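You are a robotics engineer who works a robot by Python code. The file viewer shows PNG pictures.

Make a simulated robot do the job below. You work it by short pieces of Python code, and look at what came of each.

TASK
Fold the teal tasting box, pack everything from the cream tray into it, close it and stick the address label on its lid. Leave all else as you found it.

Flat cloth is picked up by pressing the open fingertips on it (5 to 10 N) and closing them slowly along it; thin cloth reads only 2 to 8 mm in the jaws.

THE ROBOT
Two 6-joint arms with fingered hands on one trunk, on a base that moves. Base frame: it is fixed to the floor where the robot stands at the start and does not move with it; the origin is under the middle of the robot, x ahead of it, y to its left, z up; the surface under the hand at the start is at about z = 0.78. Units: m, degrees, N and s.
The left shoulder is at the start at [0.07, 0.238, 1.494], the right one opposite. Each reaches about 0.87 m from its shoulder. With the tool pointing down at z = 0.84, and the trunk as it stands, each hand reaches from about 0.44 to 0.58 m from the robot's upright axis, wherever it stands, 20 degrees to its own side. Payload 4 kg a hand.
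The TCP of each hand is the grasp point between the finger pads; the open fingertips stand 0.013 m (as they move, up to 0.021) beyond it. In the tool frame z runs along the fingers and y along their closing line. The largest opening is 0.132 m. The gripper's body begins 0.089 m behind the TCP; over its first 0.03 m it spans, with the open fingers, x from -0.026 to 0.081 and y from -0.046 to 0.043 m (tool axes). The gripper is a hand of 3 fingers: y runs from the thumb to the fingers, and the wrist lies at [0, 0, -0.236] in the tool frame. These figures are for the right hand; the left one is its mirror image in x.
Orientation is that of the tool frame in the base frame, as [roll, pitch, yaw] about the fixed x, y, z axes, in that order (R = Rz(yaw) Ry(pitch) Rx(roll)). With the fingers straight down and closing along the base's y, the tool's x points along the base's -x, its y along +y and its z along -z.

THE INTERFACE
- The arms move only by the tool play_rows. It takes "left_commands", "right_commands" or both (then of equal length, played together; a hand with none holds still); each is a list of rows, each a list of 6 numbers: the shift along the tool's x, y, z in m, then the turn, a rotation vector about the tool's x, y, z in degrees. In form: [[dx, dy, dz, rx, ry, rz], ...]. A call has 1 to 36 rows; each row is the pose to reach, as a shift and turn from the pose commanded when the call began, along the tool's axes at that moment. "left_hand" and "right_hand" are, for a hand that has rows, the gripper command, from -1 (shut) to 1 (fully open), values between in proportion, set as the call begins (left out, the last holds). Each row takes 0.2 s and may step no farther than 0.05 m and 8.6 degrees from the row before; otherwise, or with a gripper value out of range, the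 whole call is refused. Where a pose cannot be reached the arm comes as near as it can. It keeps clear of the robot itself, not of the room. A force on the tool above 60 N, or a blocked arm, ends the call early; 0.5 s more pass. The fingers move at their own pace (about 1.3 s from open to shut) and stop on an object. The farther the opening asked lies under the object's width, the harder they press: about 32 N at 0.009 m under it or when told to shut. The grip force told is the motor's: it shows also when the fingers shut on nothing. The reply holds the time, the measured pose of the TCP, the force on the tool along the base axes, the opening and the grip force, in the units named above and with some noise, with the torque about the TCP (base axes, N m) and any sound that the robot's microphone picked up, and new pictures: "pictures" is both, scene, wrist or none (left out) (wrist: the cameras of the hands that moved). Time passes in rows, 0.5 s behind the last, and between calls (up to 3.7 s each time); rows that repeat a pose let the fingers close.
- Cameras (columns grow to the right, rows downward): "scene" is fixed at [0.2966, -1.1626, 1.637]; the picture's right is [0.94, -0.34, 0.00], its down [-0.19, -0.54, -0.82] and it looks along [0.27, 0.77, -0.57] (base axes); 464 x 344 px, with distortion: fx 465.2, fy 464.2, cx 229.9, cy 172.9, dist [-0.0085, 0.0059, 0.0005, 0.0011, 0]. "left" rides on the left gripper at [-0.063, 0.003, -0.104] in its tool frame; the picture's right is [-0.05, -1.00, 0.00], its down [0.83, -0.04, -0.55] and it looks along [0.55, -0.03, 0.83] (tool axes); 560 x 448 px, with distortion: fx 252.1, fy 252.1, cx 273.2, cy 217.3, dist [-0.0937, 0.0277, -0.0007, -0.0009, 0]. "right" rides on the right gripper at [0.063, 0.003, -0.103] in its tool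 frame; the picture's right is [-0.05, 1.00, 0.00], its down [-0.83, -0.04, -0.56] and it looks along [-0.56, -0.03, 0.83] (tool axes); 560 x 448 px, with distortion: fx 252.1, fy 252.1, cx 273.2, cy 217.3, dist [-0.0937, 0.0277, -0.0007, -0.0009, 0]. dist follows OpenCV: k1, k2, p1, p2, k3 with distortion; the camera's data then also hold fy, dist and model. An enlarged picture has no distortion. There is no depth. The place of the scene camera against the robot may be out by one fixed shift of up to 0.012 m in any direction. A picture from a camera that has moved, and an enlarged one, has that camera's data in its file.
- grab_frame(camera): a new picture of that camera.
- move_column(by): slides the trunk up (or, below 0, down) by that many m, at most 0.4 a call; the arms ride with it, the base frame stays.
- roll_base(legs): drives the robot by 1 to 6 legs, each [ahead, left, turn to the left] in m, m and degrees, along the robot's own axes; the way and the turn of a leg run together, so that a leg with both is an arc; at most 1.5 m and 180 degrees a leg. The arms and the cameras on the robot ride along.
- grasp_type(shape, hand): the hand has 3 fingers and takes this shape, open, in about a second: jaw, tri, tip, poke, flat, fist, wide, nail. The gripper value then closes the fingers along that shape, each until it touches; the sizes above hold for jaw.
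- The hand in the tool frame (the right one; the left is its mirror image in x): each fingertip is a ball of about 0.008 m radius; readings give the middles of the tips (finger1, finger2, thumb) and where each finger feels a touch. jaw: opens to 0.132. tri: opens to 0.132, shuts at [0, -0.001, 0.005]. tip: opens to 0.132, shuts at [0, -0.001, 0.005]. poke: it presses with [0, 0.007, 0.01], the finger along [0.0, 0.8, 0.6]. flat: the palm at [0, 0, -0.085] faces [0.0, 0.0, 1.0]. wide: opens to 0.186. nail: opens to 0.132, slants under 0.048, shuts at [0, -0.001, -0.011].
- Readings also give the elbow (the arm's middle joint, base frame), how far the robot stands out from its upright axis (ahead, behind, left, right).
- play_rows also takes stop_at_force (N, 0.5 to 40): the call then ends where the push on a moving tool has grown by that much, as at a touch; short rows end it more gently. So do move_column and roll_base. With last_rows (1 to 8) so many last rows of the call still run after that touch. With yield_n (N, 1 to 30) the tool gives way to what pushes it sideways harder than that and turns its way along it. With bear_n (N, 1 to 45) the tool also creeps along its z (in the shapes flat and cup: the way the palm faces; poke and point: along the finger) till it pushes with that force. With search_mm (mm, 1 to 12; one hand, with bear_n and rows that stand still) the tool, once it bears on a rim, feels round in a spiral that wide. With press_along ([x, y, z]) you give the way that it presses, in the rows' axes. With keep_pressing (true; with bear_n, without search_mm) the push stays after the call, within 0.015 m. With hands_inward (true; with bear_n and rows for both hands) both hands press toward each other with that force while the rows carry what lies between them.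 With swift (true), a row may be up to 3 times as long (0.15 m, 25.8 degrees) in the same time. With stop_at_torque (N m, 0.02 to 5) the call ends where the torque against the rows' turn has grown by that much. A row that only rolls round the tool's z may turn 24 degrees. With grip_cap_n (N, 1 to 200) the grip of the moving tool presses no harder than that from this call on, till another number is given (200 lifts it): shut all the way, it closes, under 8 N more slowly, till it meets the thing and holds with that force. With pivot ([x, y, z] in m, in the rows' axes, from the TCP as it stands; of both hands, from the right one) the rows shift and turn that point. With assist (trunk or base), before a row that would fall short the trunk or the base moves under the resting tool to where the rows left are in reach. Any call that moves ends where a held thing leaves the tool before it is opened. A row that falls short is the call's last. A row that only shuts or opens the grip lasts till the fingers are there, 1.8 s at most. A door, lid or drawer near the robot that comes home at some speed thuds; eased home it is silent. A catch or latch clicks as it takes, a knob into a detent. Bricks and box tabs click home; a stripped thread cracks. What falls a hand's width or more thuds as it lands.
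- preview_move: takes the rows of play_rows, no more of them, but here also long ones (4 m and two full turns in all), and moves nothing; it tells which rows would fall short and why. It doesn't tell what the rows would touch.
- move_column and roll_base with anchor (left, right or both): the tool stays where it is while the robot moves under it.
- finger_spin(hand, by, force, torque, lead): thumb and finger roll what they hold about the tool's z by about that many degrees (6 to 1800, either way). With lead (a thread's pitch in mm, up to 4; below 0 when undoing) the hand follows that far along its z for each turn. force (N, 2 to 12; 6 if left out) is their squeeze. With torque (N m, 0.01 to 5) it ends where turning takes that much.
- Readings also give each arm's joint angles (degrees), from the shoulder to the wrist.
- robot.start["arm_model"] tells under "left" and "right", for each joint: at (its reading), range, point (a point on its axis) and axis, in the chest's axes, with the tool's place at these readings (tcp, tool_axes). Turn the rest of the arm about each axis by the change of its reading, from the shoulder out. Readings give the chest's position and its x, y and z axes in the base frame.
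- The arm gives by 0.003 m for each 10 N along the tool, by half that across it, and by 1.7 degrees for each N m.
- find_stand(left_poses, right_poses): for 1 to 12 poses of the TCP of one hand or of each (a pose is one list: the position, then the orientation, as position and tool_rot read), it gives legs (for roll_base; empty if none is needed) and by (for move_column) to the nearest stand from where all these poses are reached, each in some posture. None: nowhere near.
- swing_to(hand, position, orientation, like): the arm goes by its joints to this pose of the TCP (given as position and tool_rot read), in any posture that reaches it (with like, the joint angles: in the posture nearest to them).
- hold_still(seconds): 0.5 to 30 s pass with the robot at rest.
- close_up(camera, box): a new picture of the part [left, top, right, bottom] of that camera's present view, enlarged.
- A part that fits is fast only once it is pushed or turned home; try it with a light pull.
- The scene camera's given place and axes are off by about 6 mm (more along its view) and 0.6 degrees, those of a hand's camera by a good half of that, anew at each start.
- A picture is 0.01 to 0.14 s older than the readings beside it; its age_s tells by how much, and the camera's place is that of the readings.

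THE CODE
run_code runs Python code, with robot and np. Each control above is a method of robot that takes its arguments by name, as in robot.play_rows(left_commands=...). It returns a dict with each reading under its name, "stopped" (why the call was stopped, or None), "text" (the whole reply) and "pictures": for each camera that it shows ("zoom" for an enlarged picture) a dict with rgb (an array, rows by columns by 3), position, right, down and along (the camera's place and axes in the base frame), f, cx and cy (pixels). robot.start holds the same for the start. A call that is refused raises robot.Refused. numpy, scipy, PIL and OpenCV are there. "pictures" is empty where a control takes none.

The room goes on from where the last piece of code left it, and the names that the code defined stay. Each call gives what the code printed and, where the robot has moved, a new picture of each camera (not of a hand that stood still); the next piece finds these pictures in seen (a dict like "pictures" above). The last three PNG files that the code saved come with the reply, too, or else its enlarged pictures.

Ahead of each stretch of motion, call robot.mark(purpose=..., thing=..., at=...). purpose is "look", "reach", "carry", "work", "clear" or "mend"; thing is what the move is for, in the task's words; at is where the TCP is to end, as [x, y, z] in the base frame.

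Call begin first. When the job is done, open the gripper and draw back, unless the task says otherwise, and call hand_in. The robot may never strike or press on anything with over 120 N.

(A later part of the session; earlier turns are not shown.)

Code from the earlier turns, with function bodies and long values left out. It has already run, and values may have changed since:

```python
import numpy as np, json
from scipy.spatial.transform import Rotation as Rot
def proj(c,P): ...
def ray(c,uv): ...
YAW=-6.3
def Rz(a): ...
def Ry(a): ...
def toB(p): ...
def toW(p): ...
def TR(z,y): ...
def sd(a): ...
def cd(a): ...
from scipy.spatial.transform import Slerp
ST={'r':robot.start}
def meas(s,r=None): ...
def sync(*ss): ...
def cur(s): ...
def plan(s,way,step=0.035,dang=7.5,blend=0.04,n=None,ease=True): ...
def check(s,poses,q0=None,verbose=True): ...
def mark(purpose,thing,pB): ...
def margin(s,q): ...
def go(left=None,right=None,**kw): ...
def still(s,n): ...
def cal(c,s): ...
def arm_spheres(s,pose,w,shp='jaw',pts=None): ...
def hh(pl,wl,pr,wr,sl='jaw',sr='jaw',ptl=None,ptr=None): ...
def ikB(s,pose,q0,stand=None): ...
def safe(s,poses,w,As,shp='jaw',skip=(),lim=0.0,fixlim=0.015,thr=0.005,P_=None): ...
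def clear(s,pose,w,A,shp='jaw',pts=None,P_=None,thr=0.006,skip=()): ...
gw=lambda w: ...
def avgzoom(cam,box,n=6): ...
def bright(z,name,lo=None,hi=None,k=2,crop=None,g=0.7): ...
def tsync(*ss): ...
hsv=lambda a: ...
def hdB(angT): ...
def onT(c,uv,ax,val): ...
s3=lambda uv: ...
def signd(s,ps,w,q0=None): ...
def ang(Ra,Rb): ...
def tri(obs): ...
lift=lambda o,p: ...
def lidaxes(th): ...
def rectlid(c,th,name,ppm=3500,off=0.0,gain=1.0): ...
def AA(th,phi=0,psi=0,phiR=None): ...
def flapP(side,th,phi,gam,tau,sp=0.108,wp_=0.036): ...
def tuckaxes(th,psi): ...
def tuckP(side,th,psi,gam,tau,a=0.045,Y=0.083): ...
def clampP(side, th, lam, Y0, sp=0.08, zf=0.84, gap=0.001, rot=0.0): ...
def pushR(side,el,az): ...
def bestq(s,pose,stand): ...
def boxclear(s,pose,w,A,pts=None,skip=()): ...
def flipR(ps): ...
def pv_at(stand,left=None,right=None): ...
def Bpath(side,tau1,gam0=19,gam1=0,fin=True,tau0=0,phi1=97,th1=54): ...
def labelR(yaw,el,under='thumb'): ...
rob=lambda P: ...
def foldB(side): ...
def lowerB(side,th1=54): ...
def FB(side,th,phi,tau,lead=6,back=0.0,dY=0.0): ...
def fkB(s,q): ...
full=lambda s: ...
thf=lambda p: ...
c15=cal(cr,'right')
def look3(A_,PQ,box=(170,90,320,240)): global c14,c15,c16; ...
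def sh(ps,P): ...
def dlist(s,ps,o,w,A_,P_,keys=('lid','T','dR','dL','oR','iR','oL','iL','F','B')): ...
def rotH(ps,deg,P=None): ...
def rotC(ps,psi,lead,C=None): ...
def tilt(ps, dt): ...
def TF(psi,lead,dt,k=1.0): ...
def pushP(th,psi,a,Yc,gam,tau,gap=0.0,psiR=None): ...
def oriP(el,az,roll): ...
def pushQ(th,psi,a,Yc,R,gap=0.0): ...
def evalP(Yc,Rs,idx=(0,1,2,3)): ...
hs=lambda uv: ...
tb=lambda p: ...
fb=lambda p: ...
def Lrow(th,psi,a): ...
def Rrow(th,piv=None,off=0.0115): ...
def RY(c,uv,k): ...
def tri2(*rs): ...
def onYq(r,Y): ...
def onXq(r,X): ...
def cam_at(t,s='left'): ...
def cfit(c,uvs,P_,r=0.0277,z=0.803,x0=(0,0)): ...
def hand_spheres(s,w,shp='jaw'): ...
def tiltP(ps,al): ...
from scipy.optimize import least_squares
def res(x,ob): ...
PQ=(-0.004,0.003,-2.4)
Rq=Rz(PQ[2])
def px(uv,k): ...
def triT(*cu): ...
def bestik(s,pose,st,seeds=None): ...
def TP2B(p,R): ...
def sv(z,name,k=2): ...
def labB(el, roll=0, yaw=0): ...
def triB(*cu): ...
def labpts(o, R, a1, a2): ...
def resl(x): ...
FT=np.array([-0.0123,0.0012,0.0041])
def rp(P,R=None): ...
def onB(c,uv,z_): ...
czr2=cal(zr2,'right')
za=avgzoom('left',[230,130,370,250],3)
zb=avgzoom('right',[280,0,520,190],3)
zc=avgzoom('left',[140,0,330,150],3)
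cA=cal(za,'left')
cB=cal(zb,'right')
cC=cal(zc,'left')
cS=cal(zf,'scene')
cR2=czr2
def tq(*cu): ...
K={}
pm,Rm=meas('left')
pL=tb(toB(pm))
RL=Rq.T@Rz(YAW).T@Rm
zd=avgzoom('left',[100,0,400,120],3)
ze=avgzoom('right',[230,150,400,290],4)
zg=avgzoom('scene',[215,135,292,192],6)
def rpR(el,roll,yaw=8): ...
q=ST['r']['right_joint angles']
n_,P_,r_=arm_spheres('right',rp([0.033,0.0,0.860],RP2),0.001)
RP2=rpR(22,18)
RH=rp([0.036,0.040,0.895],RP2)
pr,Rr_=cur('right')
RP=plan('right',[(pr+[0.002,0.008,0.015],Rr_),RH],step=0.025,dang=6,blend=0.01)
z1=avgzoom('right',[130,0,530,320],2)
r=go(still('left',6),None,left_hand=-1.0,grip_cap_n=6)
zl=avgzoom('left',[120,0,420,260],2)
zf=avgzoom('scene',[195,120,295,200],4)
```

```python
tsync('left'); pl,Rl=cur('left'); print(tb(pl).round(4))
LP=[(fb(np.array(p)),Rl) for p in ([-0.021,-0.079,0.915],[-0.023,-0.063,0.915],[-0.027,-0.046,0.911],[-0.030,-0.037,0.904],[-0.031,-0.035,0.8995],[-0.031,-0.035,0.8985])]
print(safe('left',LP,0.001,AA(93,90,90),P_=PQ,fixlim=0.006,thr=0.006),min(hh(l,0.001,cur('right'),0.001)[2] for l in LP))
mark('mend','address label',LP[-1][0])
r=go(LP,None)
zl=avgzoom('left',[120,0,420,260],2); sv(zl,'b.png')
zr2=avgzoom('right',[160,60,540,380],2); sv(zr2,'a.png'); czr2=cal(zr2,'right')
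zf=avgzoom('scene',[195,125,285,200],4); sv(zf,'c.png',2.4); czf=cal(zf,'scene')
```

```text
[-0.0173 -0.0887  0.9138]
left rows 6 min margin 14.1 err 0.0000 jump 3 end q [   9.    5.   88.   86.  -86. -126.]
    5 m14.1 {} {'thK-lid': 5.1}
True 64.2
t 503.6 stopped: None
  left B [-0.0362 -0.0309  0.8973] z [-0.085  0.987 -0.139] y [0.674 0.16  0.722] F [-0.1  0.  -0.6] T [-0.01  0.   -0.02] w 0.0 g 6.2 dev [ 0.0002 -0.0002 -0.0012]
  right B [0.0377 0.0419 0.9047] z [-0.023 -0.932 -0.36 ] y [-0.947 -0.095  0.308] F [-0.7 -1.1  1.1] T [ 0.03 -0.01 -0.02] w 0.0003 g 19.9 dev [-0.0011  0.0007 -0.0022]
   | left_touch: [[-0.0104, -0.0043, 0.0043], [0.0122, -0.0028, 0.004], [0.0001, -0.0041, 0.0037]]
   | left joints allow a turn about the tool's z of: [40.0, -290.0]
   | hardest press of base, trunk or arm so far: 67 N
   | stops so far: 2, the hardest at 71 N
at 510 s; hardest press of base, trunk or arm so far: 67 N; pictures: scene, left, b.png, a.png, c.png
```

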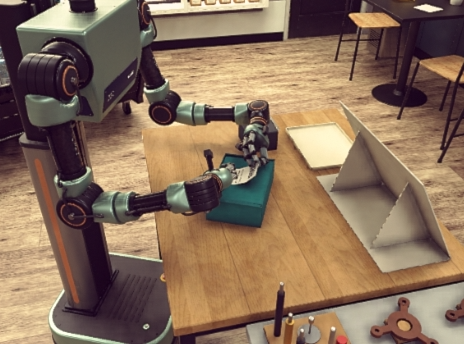

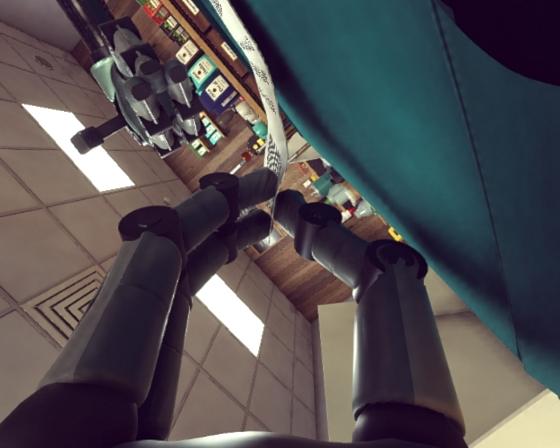

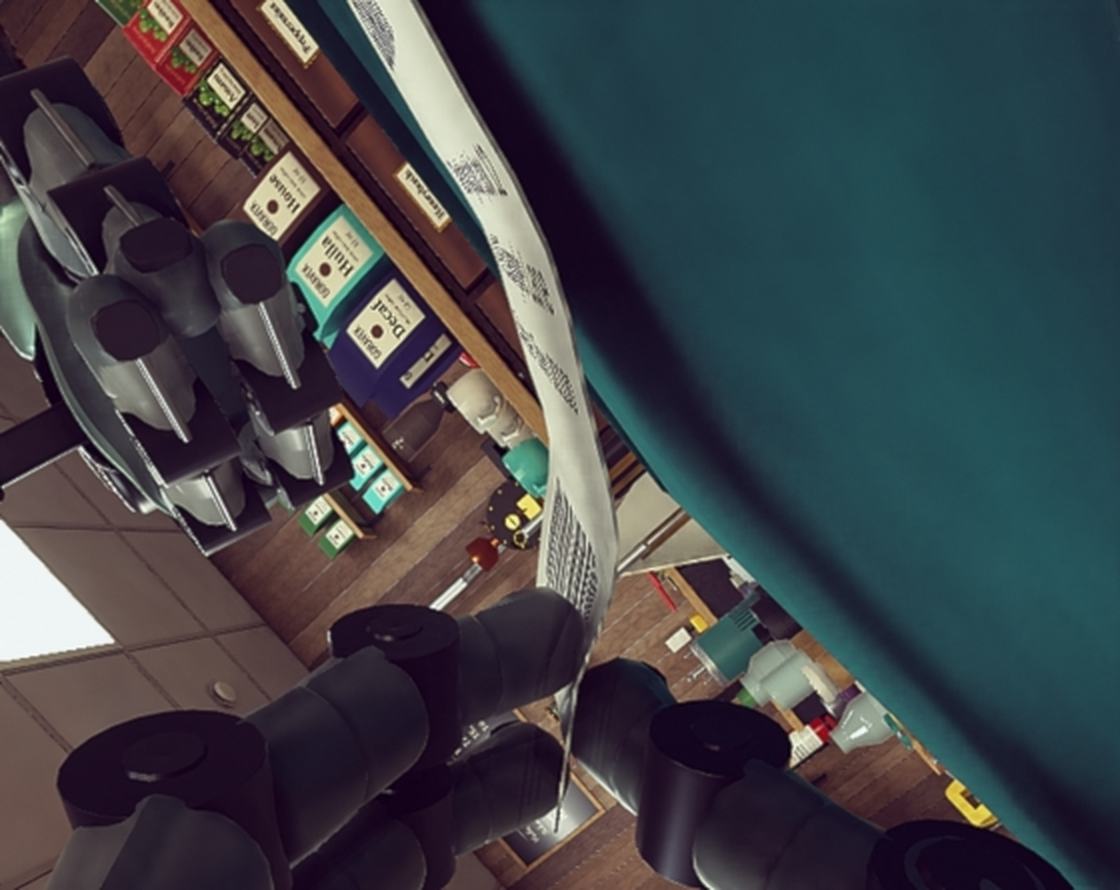

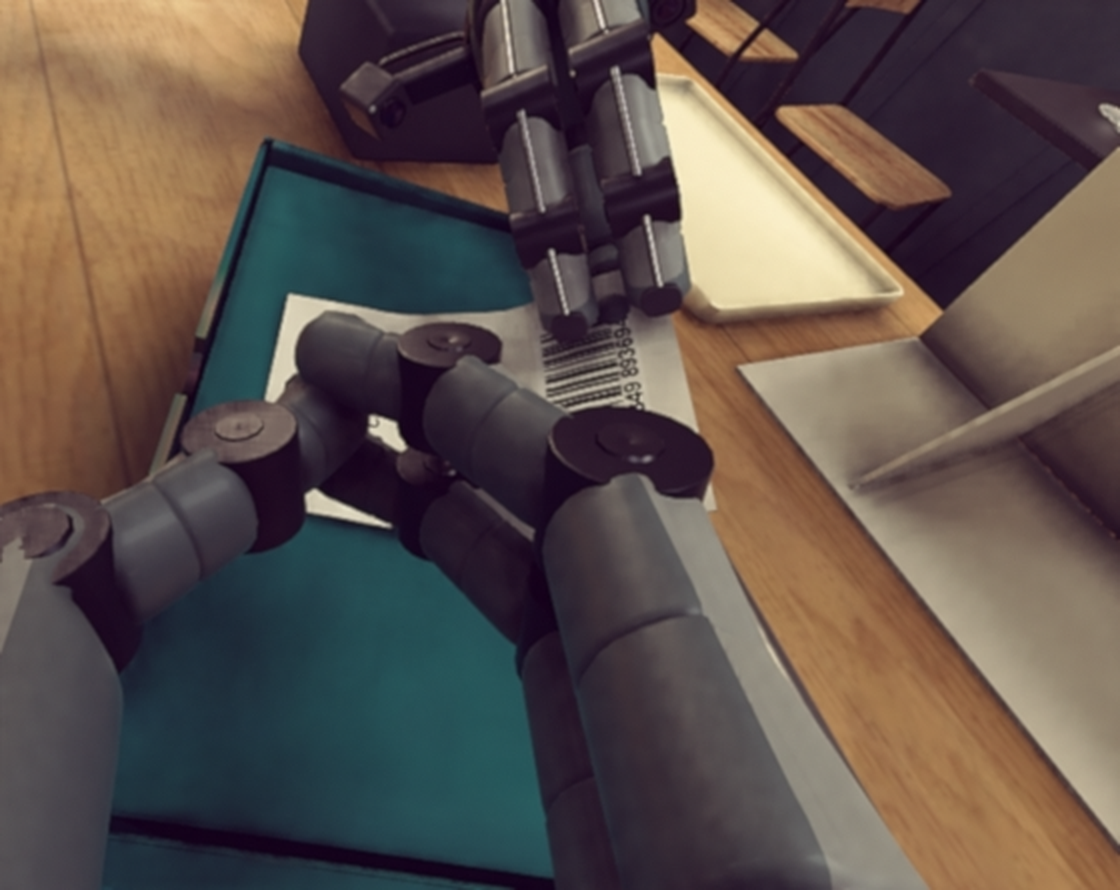

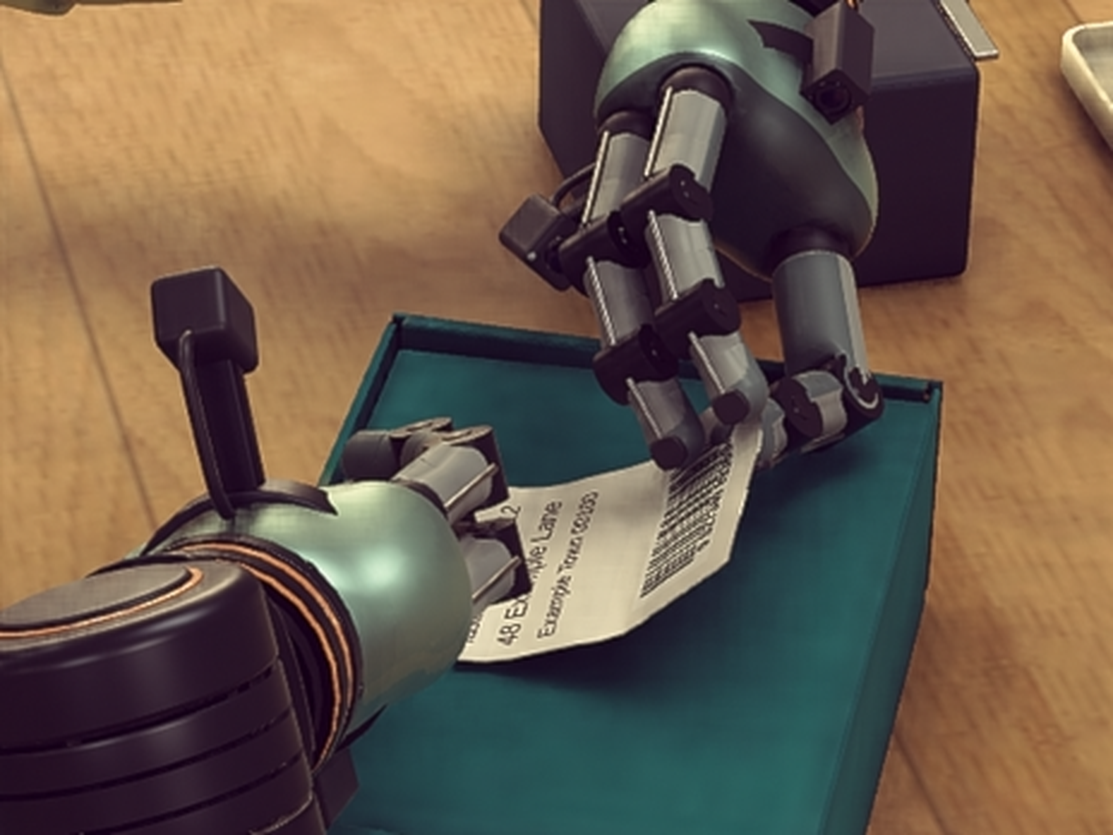

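```python
for z_ in (0.852,0.855):
    print(z_,'box corner',onB(czr2,px((268,139),2),z_+0.003).round(4),'lid corner',onB(czr2,px((272,165),2),z_-0.005).round(4),'free -Y',onB(czr2,px((288,294),2),z_-0.003).round(4),'free edge',onB(czr2,px((265,398),2),z_-0.003).round(4),'+Y edge',onB(czr2,px((307,513),2),z_-0.001).round(4),onB(czr2,px((390,526),2),z_+0.001).round(4))
print('held +Y',tq((czr2,px((716,509),2)),(czf,px((728,562),2.4))))
# lid depth at the far corner, scene camera
o=onB(czf,px((397,316),2.4),0.858); print('scene box corner',o.round(4))
oc=toB(czf['position']); d=Rz(YAW).T@ray(czf,px((399,349),2.4))[0]; 
for t in np.linspace(1.2,1.6,4001):
    P=tb(oc+d*t)
    if P[1]<o[1]+0.009: print('lid front corner',P.round(4)); break
```

```text
0.852 box corner [ 0.0769 -0.1194  0.855 ] lid corner [ 0.0733 -0.1162  0.847 ] free -Y [ 0.0552 -0.0464  0.849 ] free edge [ 0.0543 -0.0021  0.849 ] +Y edge [0.0368 0.0325 0.851 ] [0.0149 0.0316 0.853 ]
0.855 box corner [ 0.0765 -0.1145  0.858 ] lid corner [ 0.073  -0.1116  0.85  ] free -Y [ 0.0552 -0.0432  0.852 ] free edge [0.0544 0.0003 0.852 ] +Y edge [0.0373 0.0341 0.854 ] [0.0158 0.0333 0.856 ]
held +Y (array([-0.0474,  0.0316,  0.8966]), [1.1, 1.1])
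scene box corner [ 0.0749 -0.1205  0.858 ]
lid front corner [ 0.0721 -0.1116  0.853 ]
at 510 s; hardest press of base, trunk or arm so far: 67 N; pictures: none, as the robot has not moved
```

```python
tsync('right')
RP=[rp(P,RP2) for P in ([0.037,0.028,0.890],[0.038,0.010,0.881],[0.038,-0.001,0.872],[0.038,-0.004,0.866],[0.038,-0.004,0.8645])]
print(safe('right',RP,0.001,AA(93,90,90),P_=PQ,thr=0.006),min(hh(cur('left'),0.001,r_,0.001)[2] for r_ in RP))
mark('work','address label',rp([0.038,-0.004,0.860],RP2)[0])
r=go(None,RP,quiet=True)
dn=[float(v) for v in RP2.T@np.array([0,0,-1.0])]
r=go(None,still('right',7),bear_n=5,press_along=dn,keep_pressing=True)
pm,Rm=meas('right'); print('tip',tb(toB(pm+Rm@FT)).round(4))
zl=avgzoom('left',[120,0,420,260],2); sv(zl,'b.png')
zr2=avgzoom('right',[160,60,540,380],2); sv(zr2,'a.png'); czr2=cal(zr2,'right')
```

```text
right rows 5 min margin 4.4 err 0.0000 jump 4 end q [ -1.  -5. 105.  65. -95.  -7.]
True 36.5
t 517.6 stopped: None
  left B [-0.036  -0.0312  0.8976] z [-0.085  0.987 -0.139] y [0.674 0.16  0.722] F [-0.   0.4  0.4] T [ 0.02  0.01 -0.01] w 0.0 g 6.1 dev [ 0.0004 -0.0005 -0.0009]
  right B [ 0.0385 -0.0039  0.8722] z [-0.022 -0.934 -0.356] y [-0.945 -0.097  0.313] F [ 0.  -0.4  5.1] T [ 0.02 -0.01 -0.04] w 0.0003 g 19.7 dev [0. 0. 0.]
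   | left_mean force: [0.02, 0.01, -0.02]
   | left_touch: [[-0.0106, -0.0045, 0.0042], [0.0123, -0.0041, 0.0042], [0.0004, -0.0036, 0.0039]]
   | right_mean force: [-0.45, -0.03, 3.57]
   | right_still pressing with: 5
   | right joints allow a turn about the tool's z of: [180.0, -160.0]
   | hardest press of base, trunk or arm so far: 67 N
   | stops so far: 2, the hardest at 71 N
tip [ 0.0375 -0.005   0.8603]
at 521 s; hardest press of base, trunk or arm so far: 67 N; pictures: scene, right, b.png, a.png
```

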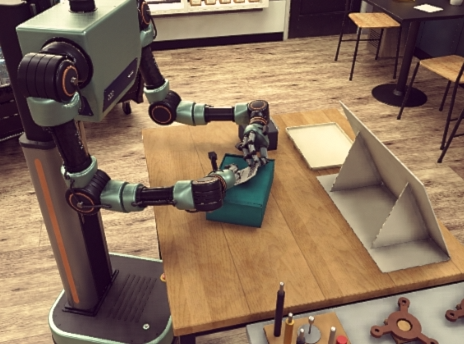

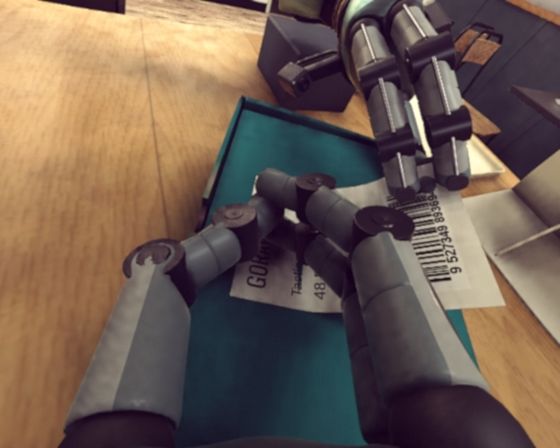

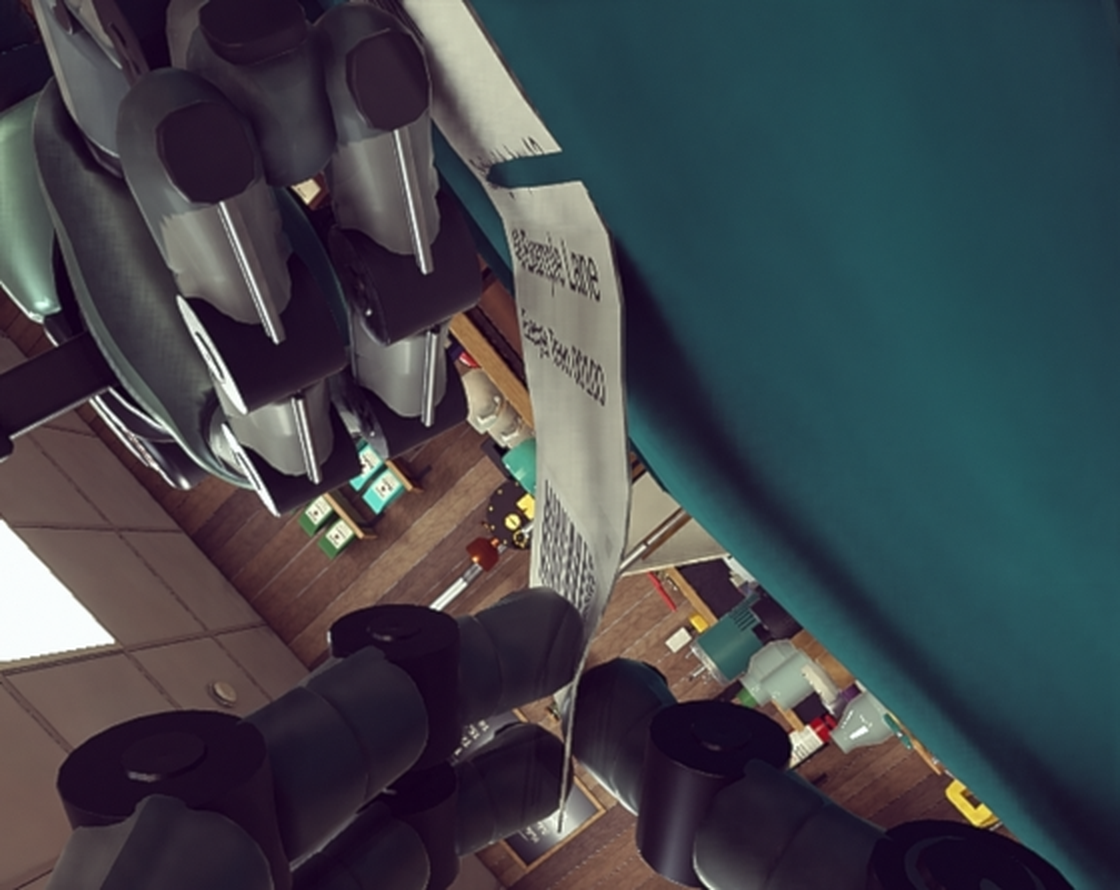

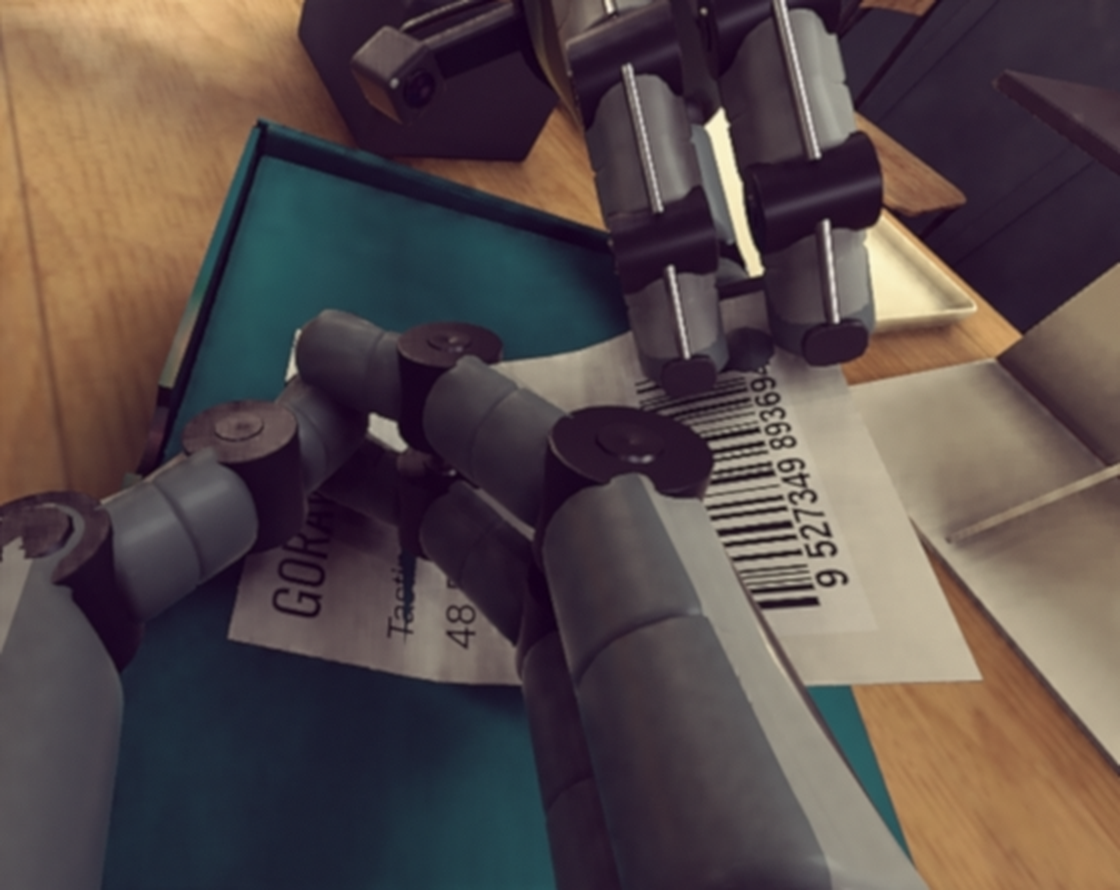

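```python
tsync('left'); pl,Rl=cur('left')
dv=Rq@np.array([-0.94,-0.34,0])
LP=[(pl+dv*d+[0,0,h_],Rl) for d,h_ in ((0,0.001),(0,0.002),(0.002,0.003),(0.007,0.003),(0.012,0.003),(0.017,0.003),(0.022,0.003),(0.027,0.002),(0.032,0.001),(0.037,0.0))]
print(safe('left',LP,[0.002,0.008,0.014]+[0.018]*7,AA(93,90,90),P_=PQ,fixlim=0.006,thr=0.005))
mark('clear','address label',LP[-1][0])
r=go(LP,None,left_hand=gw(0.018),stop_at_force=4)
zl=avgzoom('left',[120,0,420,260],2); sv(zl,'b.png')
zr2=avgzoom('right',[160,60,560,400],2); sv(zr2,'a.png'); czr2=cal(zr2,'right')
zf=avgzoom('scene',[200,130,290,205],4); sv(zf,'c.png',2.4); czf=cal(zf,'scene')
```

```text
left rows 10 min margin 14.1 err 0.0000 jump 1 end q [  16.    6.   79.   87.  -87. -128.]
    3 m14.3 {} {'thK-lid': 4.9}
    4 m14.4 {} {'thK-lid': 4.7}
    5 m14.6 {} {'thK-lid': 4.4}
    6 m14.7 {} {'thK-B': 4.5, 'thK-lid': 4.2}
    7 m14.8 {} {'thK-B': 3.0, 'thK-lid': 3.0}
    8 m14.9 {} {'thK-B': 3.0, 'thK-lid': 3.0}
    9 m15.2 {} {'thK-B': 4.4, 'thK-lid': 4.4}
True
t 532.0 stopped: None
  left B [-0.0715 -0.0422  0.8982] z [-0.086  0.987 -0.139] y [0.675 0.16  0.72 ] F [-0.5 -0.2 -0.7] T [-0.01  0.   -0.02] w 0.0195 g 0.1 dev [ 0.0001 -0.0009 -0.0005]
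  right B [ 0.0372 -0.0048  0.8717] z [-0.023 -0.934 -0.356] y [-0.945 -0.096  0.314] F [-0.3 -0.2  5.3] T [-0.04  0.    0.01] w 0.0003 g 19.9 dev [-0.0013 -0.001  -0.0005]
   | right_still pressing with: 5
   | left joints allow a turn about the tool's z of: [40.0, -300.0]
   | hardest press of base, trunk or arm so far: 67 N
   | stops so far: 2, the hardest at 71 N
at 538 s; hardest press of base, trunk or arm so far: 67 N; pictures: scene, left, b.png, a.png, c.png
```

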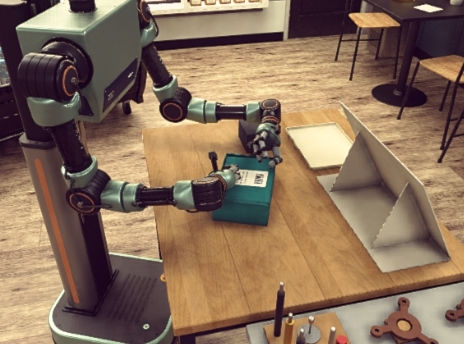

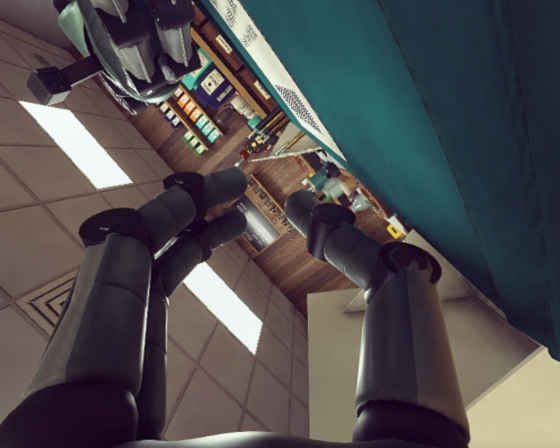

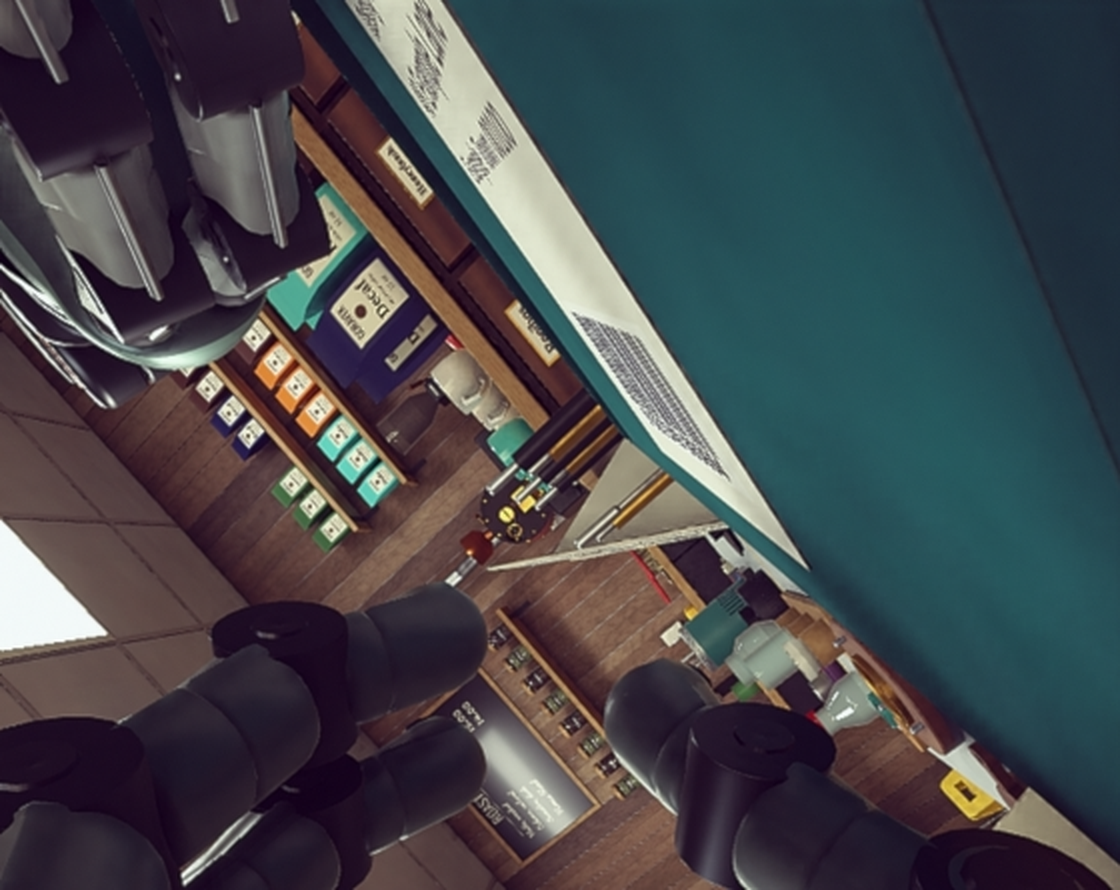

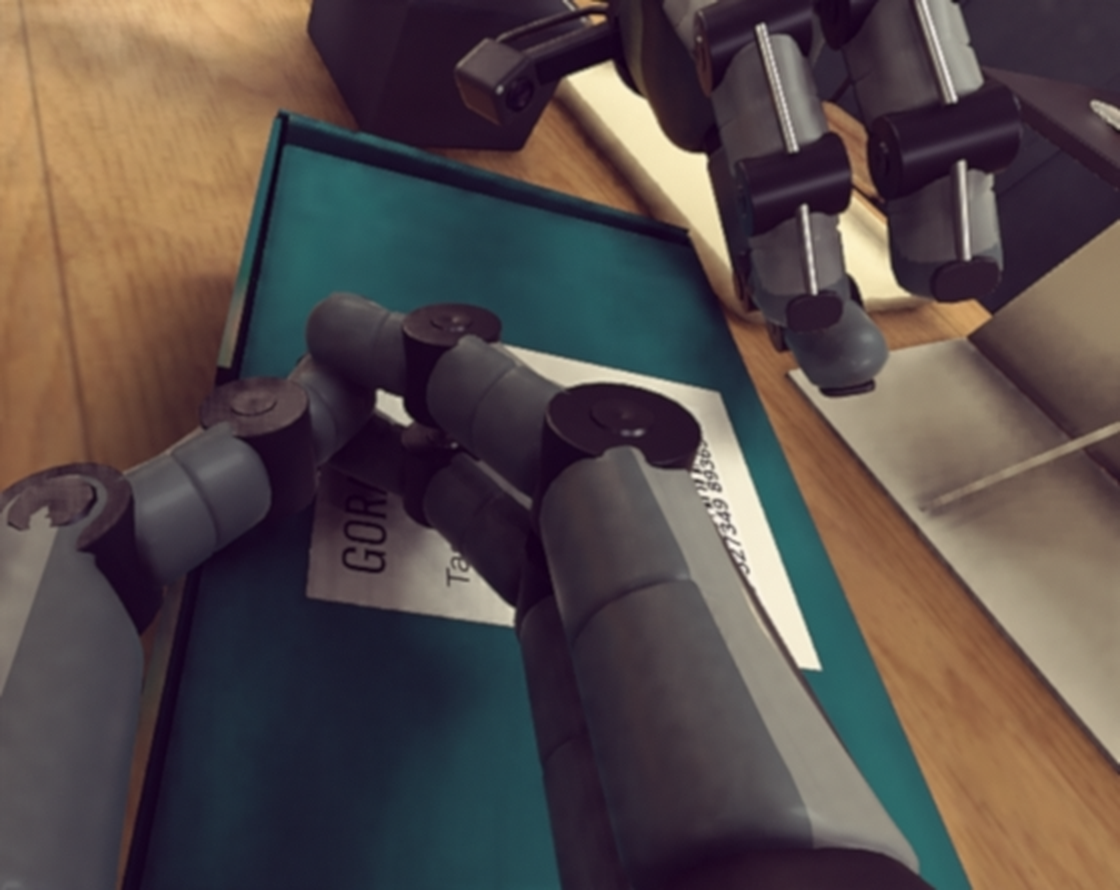

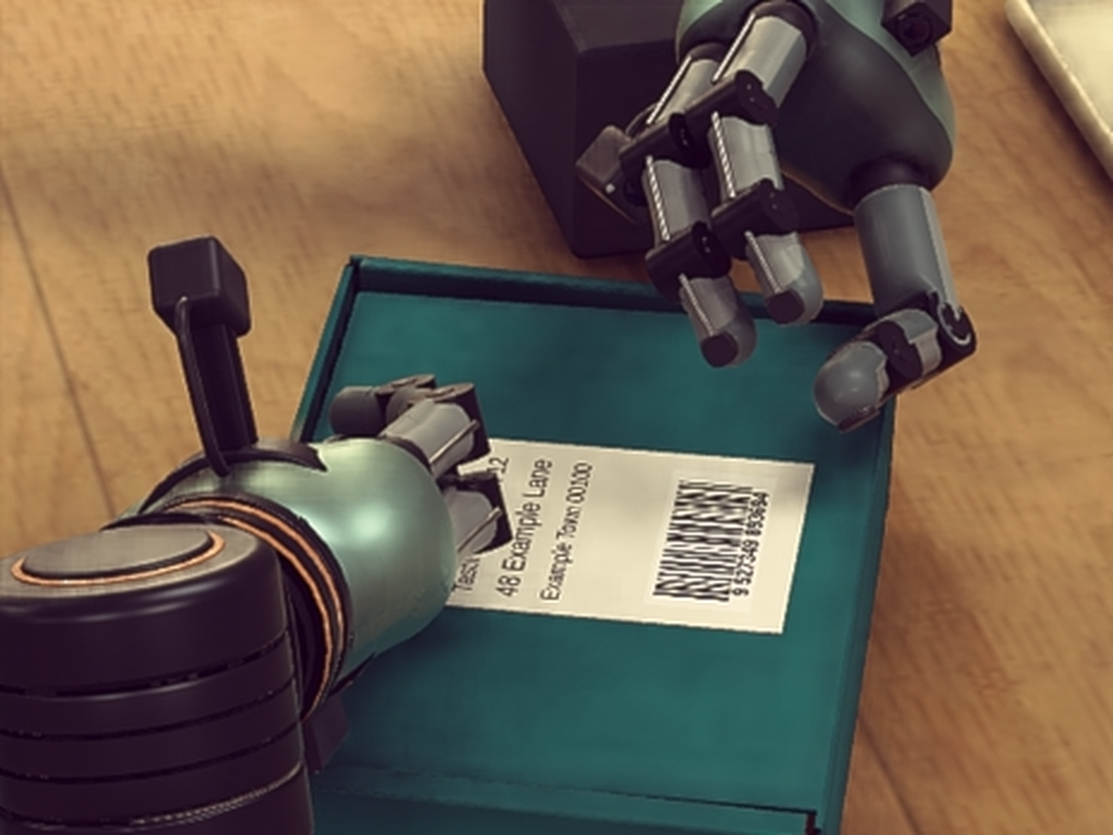

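```python
zg=avgzoom('scene',[195,140,305,240],5); sv(zg,'a.png',2.4); czg=cal(zg,'scene'); print(zg['rgb'].shape)
look3(AA(92.5,90,90),PQ)
sv(zg,'a.png',2.4)
```

```text
(348, 464, 3)
at 546 s; hardest press of base, trunk or arm so far: 67 N; pictures: b.png, c.png, a.png
```

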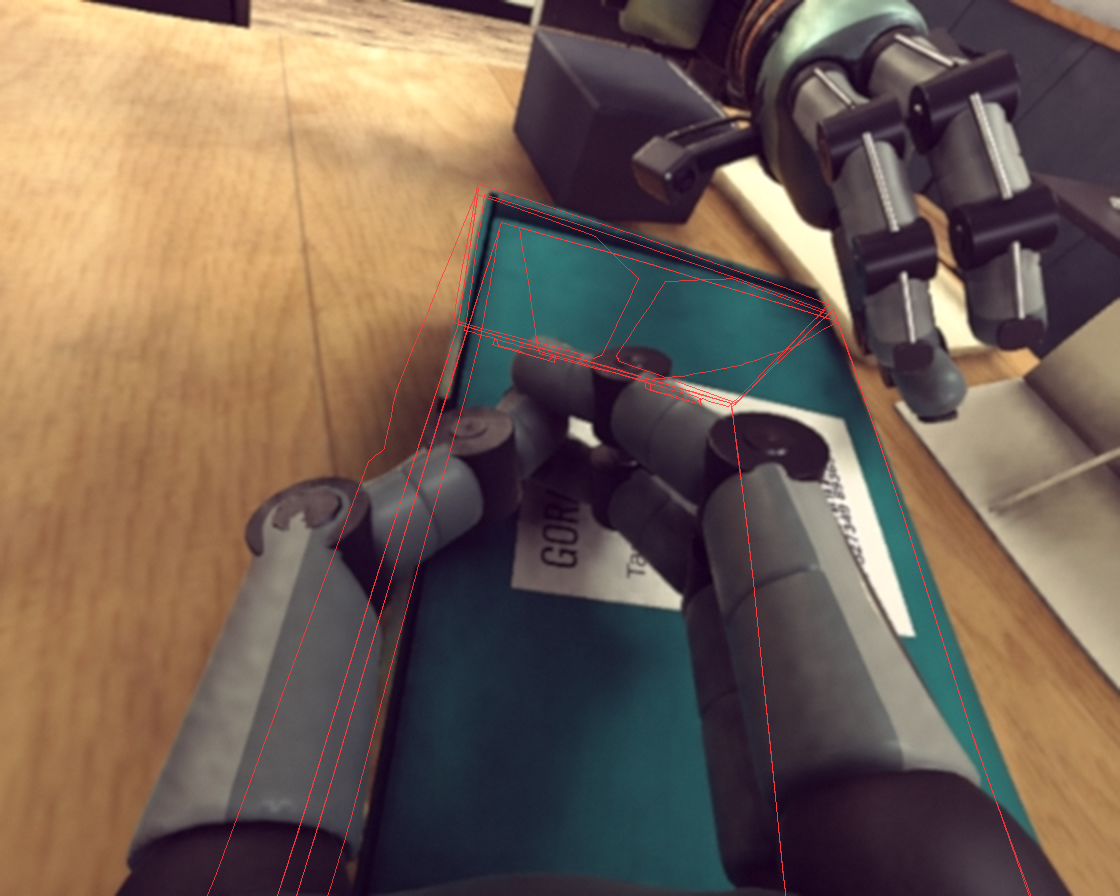

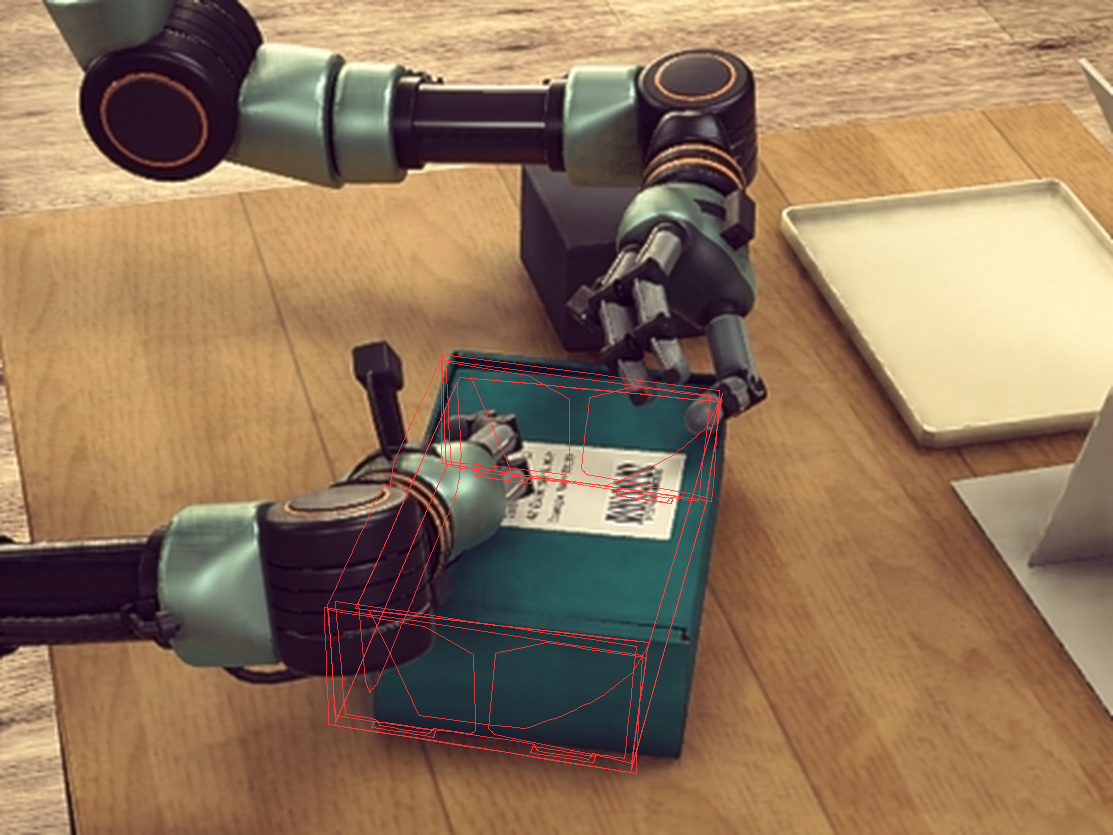

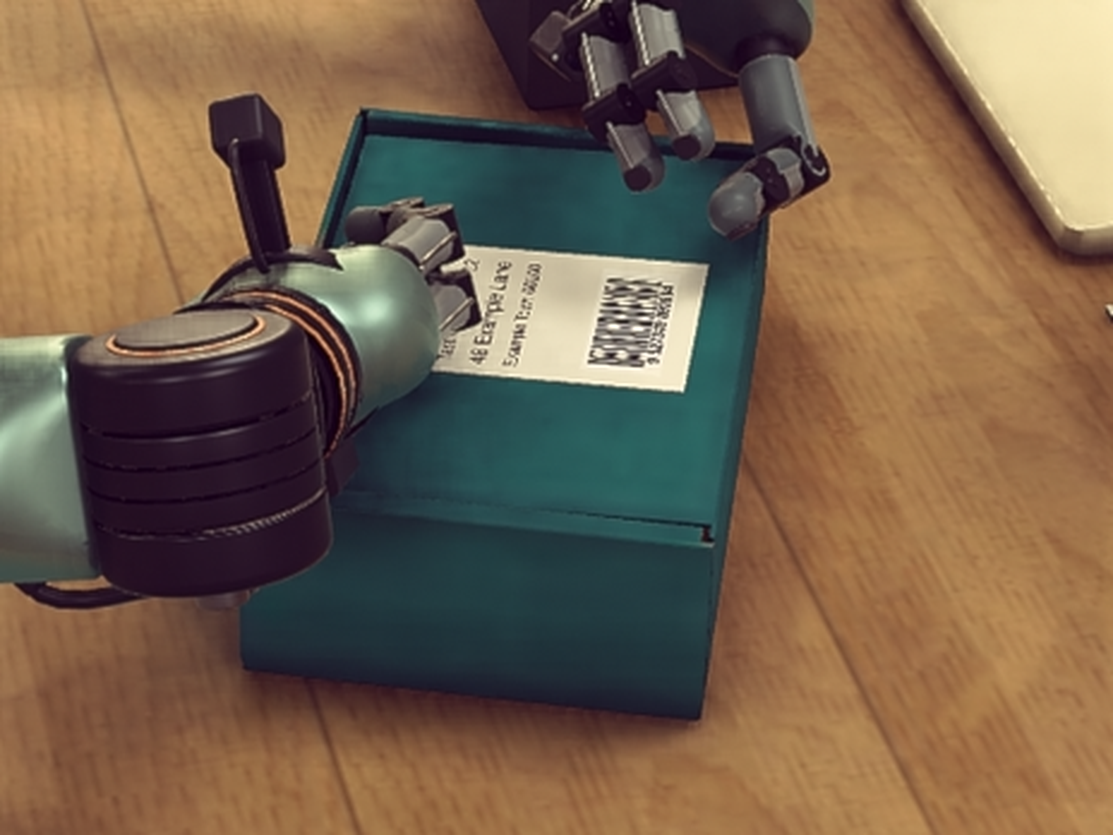

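```python
czg=cal(zg,'scene')
obs=[(czg,px((243,668),2.4),(0.079,0.1195,0.7815)),(czg,px((700,718),2.4),(-0.079,0.1195,0.7815)),(czg,px((718,543),2.4),(-0.079,0.1195,0.858)),(czg,px((360,108),2.4),(0.078,-0.1195,0.858))]
def res2(x): return np.concatenate([proj(c,toW(Rz(x[2])@np.array(P)+[x[0],x[1],0]))[0]-uv for c,uv,P in obs])
s_=least_squares(res2,[0,0,0],x_scale=[.001,.001,1]); print(s_.x.round(4),s_.fun.round(1))
PQ=tuple(s_.x); Rq=Rz(PQ[2]); oq=np.array([PQ[0],PQ[1],0.0])
print('scene label',onB(czg,px((710,265),2.4),0.858).round(4),onB(czg,px((685,392),2.4),0.858).round(4),onB(czg,px((466,245),2.4),0.854).round(4),onB(czg,px((432,372),2.4),0.854).round(4))
for dz in (0,-0.003):
    print('right label',onB(c15,px((511,588),2),0.8525+dz).round(4),onB(c15,px((845,419),2),0.858+dz).round(4),onB(c15,px((915,636),2),0.858+dz).round(4),'box',onB(c15,px((491,191),2),0.858+dz).round(4),onB(c15,px((826,298),2),0.858+dz).round(4))
pm,Rm=meas('right'); print('tip',tb(toB(pm+Rm@FT)).round(4)); print('left',tb(toB(meas('left')[0])).round(4))
```

```text
[-0.0171 -0.009   1.6968] [-1.7  0.5  2.1  1.1 -0.5 -0.8  0.1 -1.5]
scene label [-0.0621 -0.0355  0.858 ] [-0.0609  0.0412  0.858 ] [ 0.0258 -0.0393  0.854 ] [0.0261 0.0387 0.854 ]
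right label [0.0553 0.0396 0.8525] [-0.0571 -0.0328  0.858 ] [-0.0552  0.0415  0.858 ] box [ 0.0782 -0.1094  0.858 ] [-0.0736 -0.1047  0.858 ]
right label [0.0548 0.0386 0.8495] [-0.0609 -0.0359  0.855 ] [-0.0589  0.0405  0.855 ] box [ 0.0782 -0.1147  0.855 ] [-0.0779 -0.1099  0.855 ]
tip [0.0492 0.003  0.8598]
left [-0.0554 -0.0315  0.8982]
at 546 s; hardest press of base, trunk or arm so far: 67 N; pictures: none, as the robot has not moved
```

```python
A93=AA(92.7,90,90)
def lidz(X): return 0.8598+(0.0492-X)*np.tan(np.radians(2.7))
WP=[(0.0492,0.003),(-0.049,0.001),(-0.049,0.028),(0.043,0.028),(0.043,-0.025),(-0.049,-0.025)]
def polyrows(W,st):
    out=[]
    for a,b in zip(W[:-1],W[1:]):
        a=np.array(a);b=np.array(b); n=max(1,int(round(np.linalg.norm(b-a)/st)))
        out+=[a+(b-a)*t for t in np.linspace(0,1,n+1)[1:]]
    return out
WR=[rp([x_,y_,lidz(x_)],RP2) for x_,y_ in polyrows(WP,0.0115)]
print(len(WR))
o=check('right',WR); print([round(margin('right',q),1) for q,_ in o])
print(safe('right',WR,0.001,A93,P_=PQ,thr=0.005,skip=('fatip-lid',)))
tsync('left'); pl,Rl=cur('left')
RST=Rq@oriP(33,78,42); THB=np.array([0,-0.019,0.004])
ST1=(fb(np.array([-0.02,-0.088,0.870]))-RST@THB,RST)
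S_=Slerp([0,1],Rot.from_matrix([Rl,RST]))
LP=plan('left',[(pl+[0.012,-0.02,0.008],S_(0.45).as_matrix()),(ST1[0]+[-0.004,0.003,0.01],S_(0.9).as_matrix()),ST1],step=0.02,dang=6,blend=0.01)
print(len(LP),safe('left',LP,0.02,A93,P_=PQ,fixlim=0.006,thr=0.005))
ST2=(ST1[0]-[0,0,0.006],RST)
print(clear('left',ST2,0.02,A93,'jaw',None,PQ,0.008),min((hh(ST2,0.02,r_,0.001) for r_ in WR),key=lambda t:t[2]))
```

```text
32
right rows 32 min margin -1.3 err 0.0000 jump 3 end q [ 17.  -8.  82.  61. -91. -10.]
[4.3, 4.4, 4.4, 4.5, 4.6, 4.6, 4.7, 4.7, 5.3, 7.3, 9.3, 8.8, 8.9, 8.9, 9.0, 9.1, 9.2, 9.3, 9.4, 7.3, 5.1, 2.9, 0.8, -1.3, -1.0, -0.7, -0.4, -0.1, 0.2, 0.5, 0.8, 1.5]
right rows 32 min margin -1.3 err 0.0000 jump 3 end q [ 17.  -8.  82.  61. -91. -10.]
    22 m0.8 {} {}
   BAD 23 m-1.3 {} {}
   BAD 24 m-1.0 {} {}
   BAD 25 m-0.7 {} {}
   BAD 26 m-0.4 {} {}
   BAD 27 m-0.1 {} {}
   BAD 28 m0.2 {} {}
    29 m0.5 {} {}
    30 m0.8 {} {}
False
left rows 6 min margin 15.7 err 0.0000 jump 7 end q [   4.   11.  108.   65.  -88. -104.]
    0 m15.7 {} {'thK-B': 4.3, 'thK-lid': 4.3}
6 True
{'thtip-lid': 0.2, 'th0-lid': 4.7, 'th1-lid': 7.4, 'th1-oR': 6.3, 'th1-iR': 4.3, 'th0-dR': 7.3, 'th1-dR': 7.4} ('fatip', 'fctip', np.float64(14.3))
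at 549 s; hardest press of base, trunk or arm so far: 67 N; pictures: scene
```

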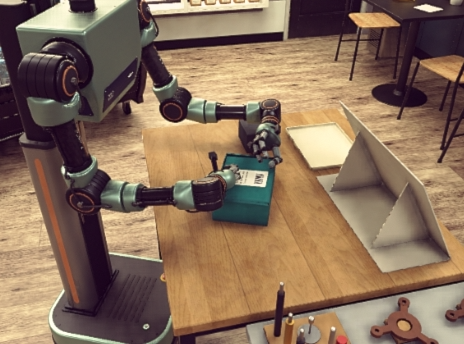

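```python
WP=[(0.0492,0.003),(-0.050,0.001),(-0.050,0.028),(0.045,0.028),(0.045,0.05)]
WR=[rp([x_,y_,lidz(x_)],RP2) for x_,y_ in polyrows(WP,0.011)]
ST1=(fb(np.array([-0.035,-0.068,0.869]))-RST@THB,RST); ST2=(ST1[0]-[0,0,0.004],RST)
print(len(WR),clear('left',ST2,0.02,A93,'jaw',None,PQ,0.008),min((hh(ST2,0.02,r_,0.001) for r_ in WR),key=lambda t:t[2]))
WL=[(fb(np.array([x_,y_,lidz(x_)]))-RST@THB,RST) for x_,y_ in polyrows([(-0.050,-0.026),(0.045,-0.026)],0.011)]
print(safe('left',WL,0.02,A93,P_=PQ,thr=0.004,skip=('thtip-lid',)),min((hh(l,0.02,WR[-1],0.001) for l in WL),key=lambda t:t[2]))
LP=plan('left',[(pl+[0.008,-0.012,0.007],S_(0.5).as_matrix()),(ST1[0]+[-0.003,0.002,0.009],S_(0.92).as_matrix()),ST1],step=0.02,dang=6,blend=0.008)
ok=safe('left',LP,0.02,A93,P_=PQ,fixlim=0.006,thr=0.005); print(ok)
if ok:
    mark('reach','teal tasting box lid',ST2[0])
    r=go(LP,None,quiet=True)
    r=go(still('left',6),None,bear_n=6,press_along=[float(v) for v in RST.T@np.array([0,0,-1.0])],keep_pressing=True)
    pm,Rm=meas('left'); print('thumb',tb(toB(pm+Rm@THB)).round(4))
```

```text
22 {'thtip-lid': 0.5, 'th0-lid': 5.0, 'th1-lid': 7.5, 'thK-eBR': 6.5, 'thK-oR': 3.0, 'thK-iR': 5.1} ('fatip', 'fctip', np.float64(20.4))
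left rows 9 min margin 4.7 err 0.0000 jump 36 end q [  -7.   -5.  119.   50.  -93. -108.]
    0 m6.8 {} {'th0-lid': 3.8, 'thK-lid': 3.4}
    1 m6.6 {} {'th0-lid': 3.8, 'thK-lid': 3.4}
    2 m6.4 {} {'th0-lid': 3.8, 'thK-lid': 3.4}
    3 m6.2 {} {'th0-lid': 3.8, 'thK-lid': 3.4}
    4 m6.0 {} {'th0-lid': 3.8, 'thK-lid': 3.4}
    5 m5.7 {} {'th0-lid': 3.8, 'thK-lid': 3.4}
    6 m5.4 {} {'th0-lid': 3.8, 'thK-lid': 3.4}
    7 m5.0 {} {'th0-lid': 3.8, 'thK-lid': 3.4}
    8 m4.7 {} {'th0-lid': 3.8, 'thK-lid': 3.4}
True ('fatip', 'fctip', np.float64(26.5))
left rows 6 min margin 15.3 err 0.0000 jump 6 end q [   7.    6.  105.   60.  -90. -105.]
    0 m15.3 {} {'thK-B': 3.7, 'thK-lid': 3.7}
    5 m15.7 {} {'thtip-lid': 4.5}
True
t 554.5 stopped: None
  left B [-0.0376 -0.0721  0.8758] z [-0.199  0.817 -0.542] y [0.56  0.548 0.621] F [ 0.  -0.2  5.7] T [-0.04  0.06  0.05] w 0.0182 g 0.1 dev [0. 0. 0.]
  right B [ 0.0375 -0.0048  0.8717] z [-0.023 -0.934 -0.356] y [-0.945 -0.096  0.314] F [-0.3 -0.5  4. ] T [-0.    0.02  0.01] w 0.0003 g 19.9 dev [-0.0011 -0.001  -0.0005]
   | left_mean force: [0.97, 0.63, 2.97]
   | left_still pressing with: 6
   | left_touch: [-, -, [-0.005, -0.0231, 0.0079]]
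   | right_mean force: [0.05, -0.43, 4.57]
   | right_still pressing with: 5
   | left joints allow a turn about the tool's z of: [60.0, -270.0]
   | hardest press of base, trunk or arm so far: 67 N
   | stops so far: 2, the hardest at 71 N
thumb [-0.034  -0.0692  0.8618]
at 555 s; hardest press of base, trunk or arm so far: 67 N; pictures: scene, left
```

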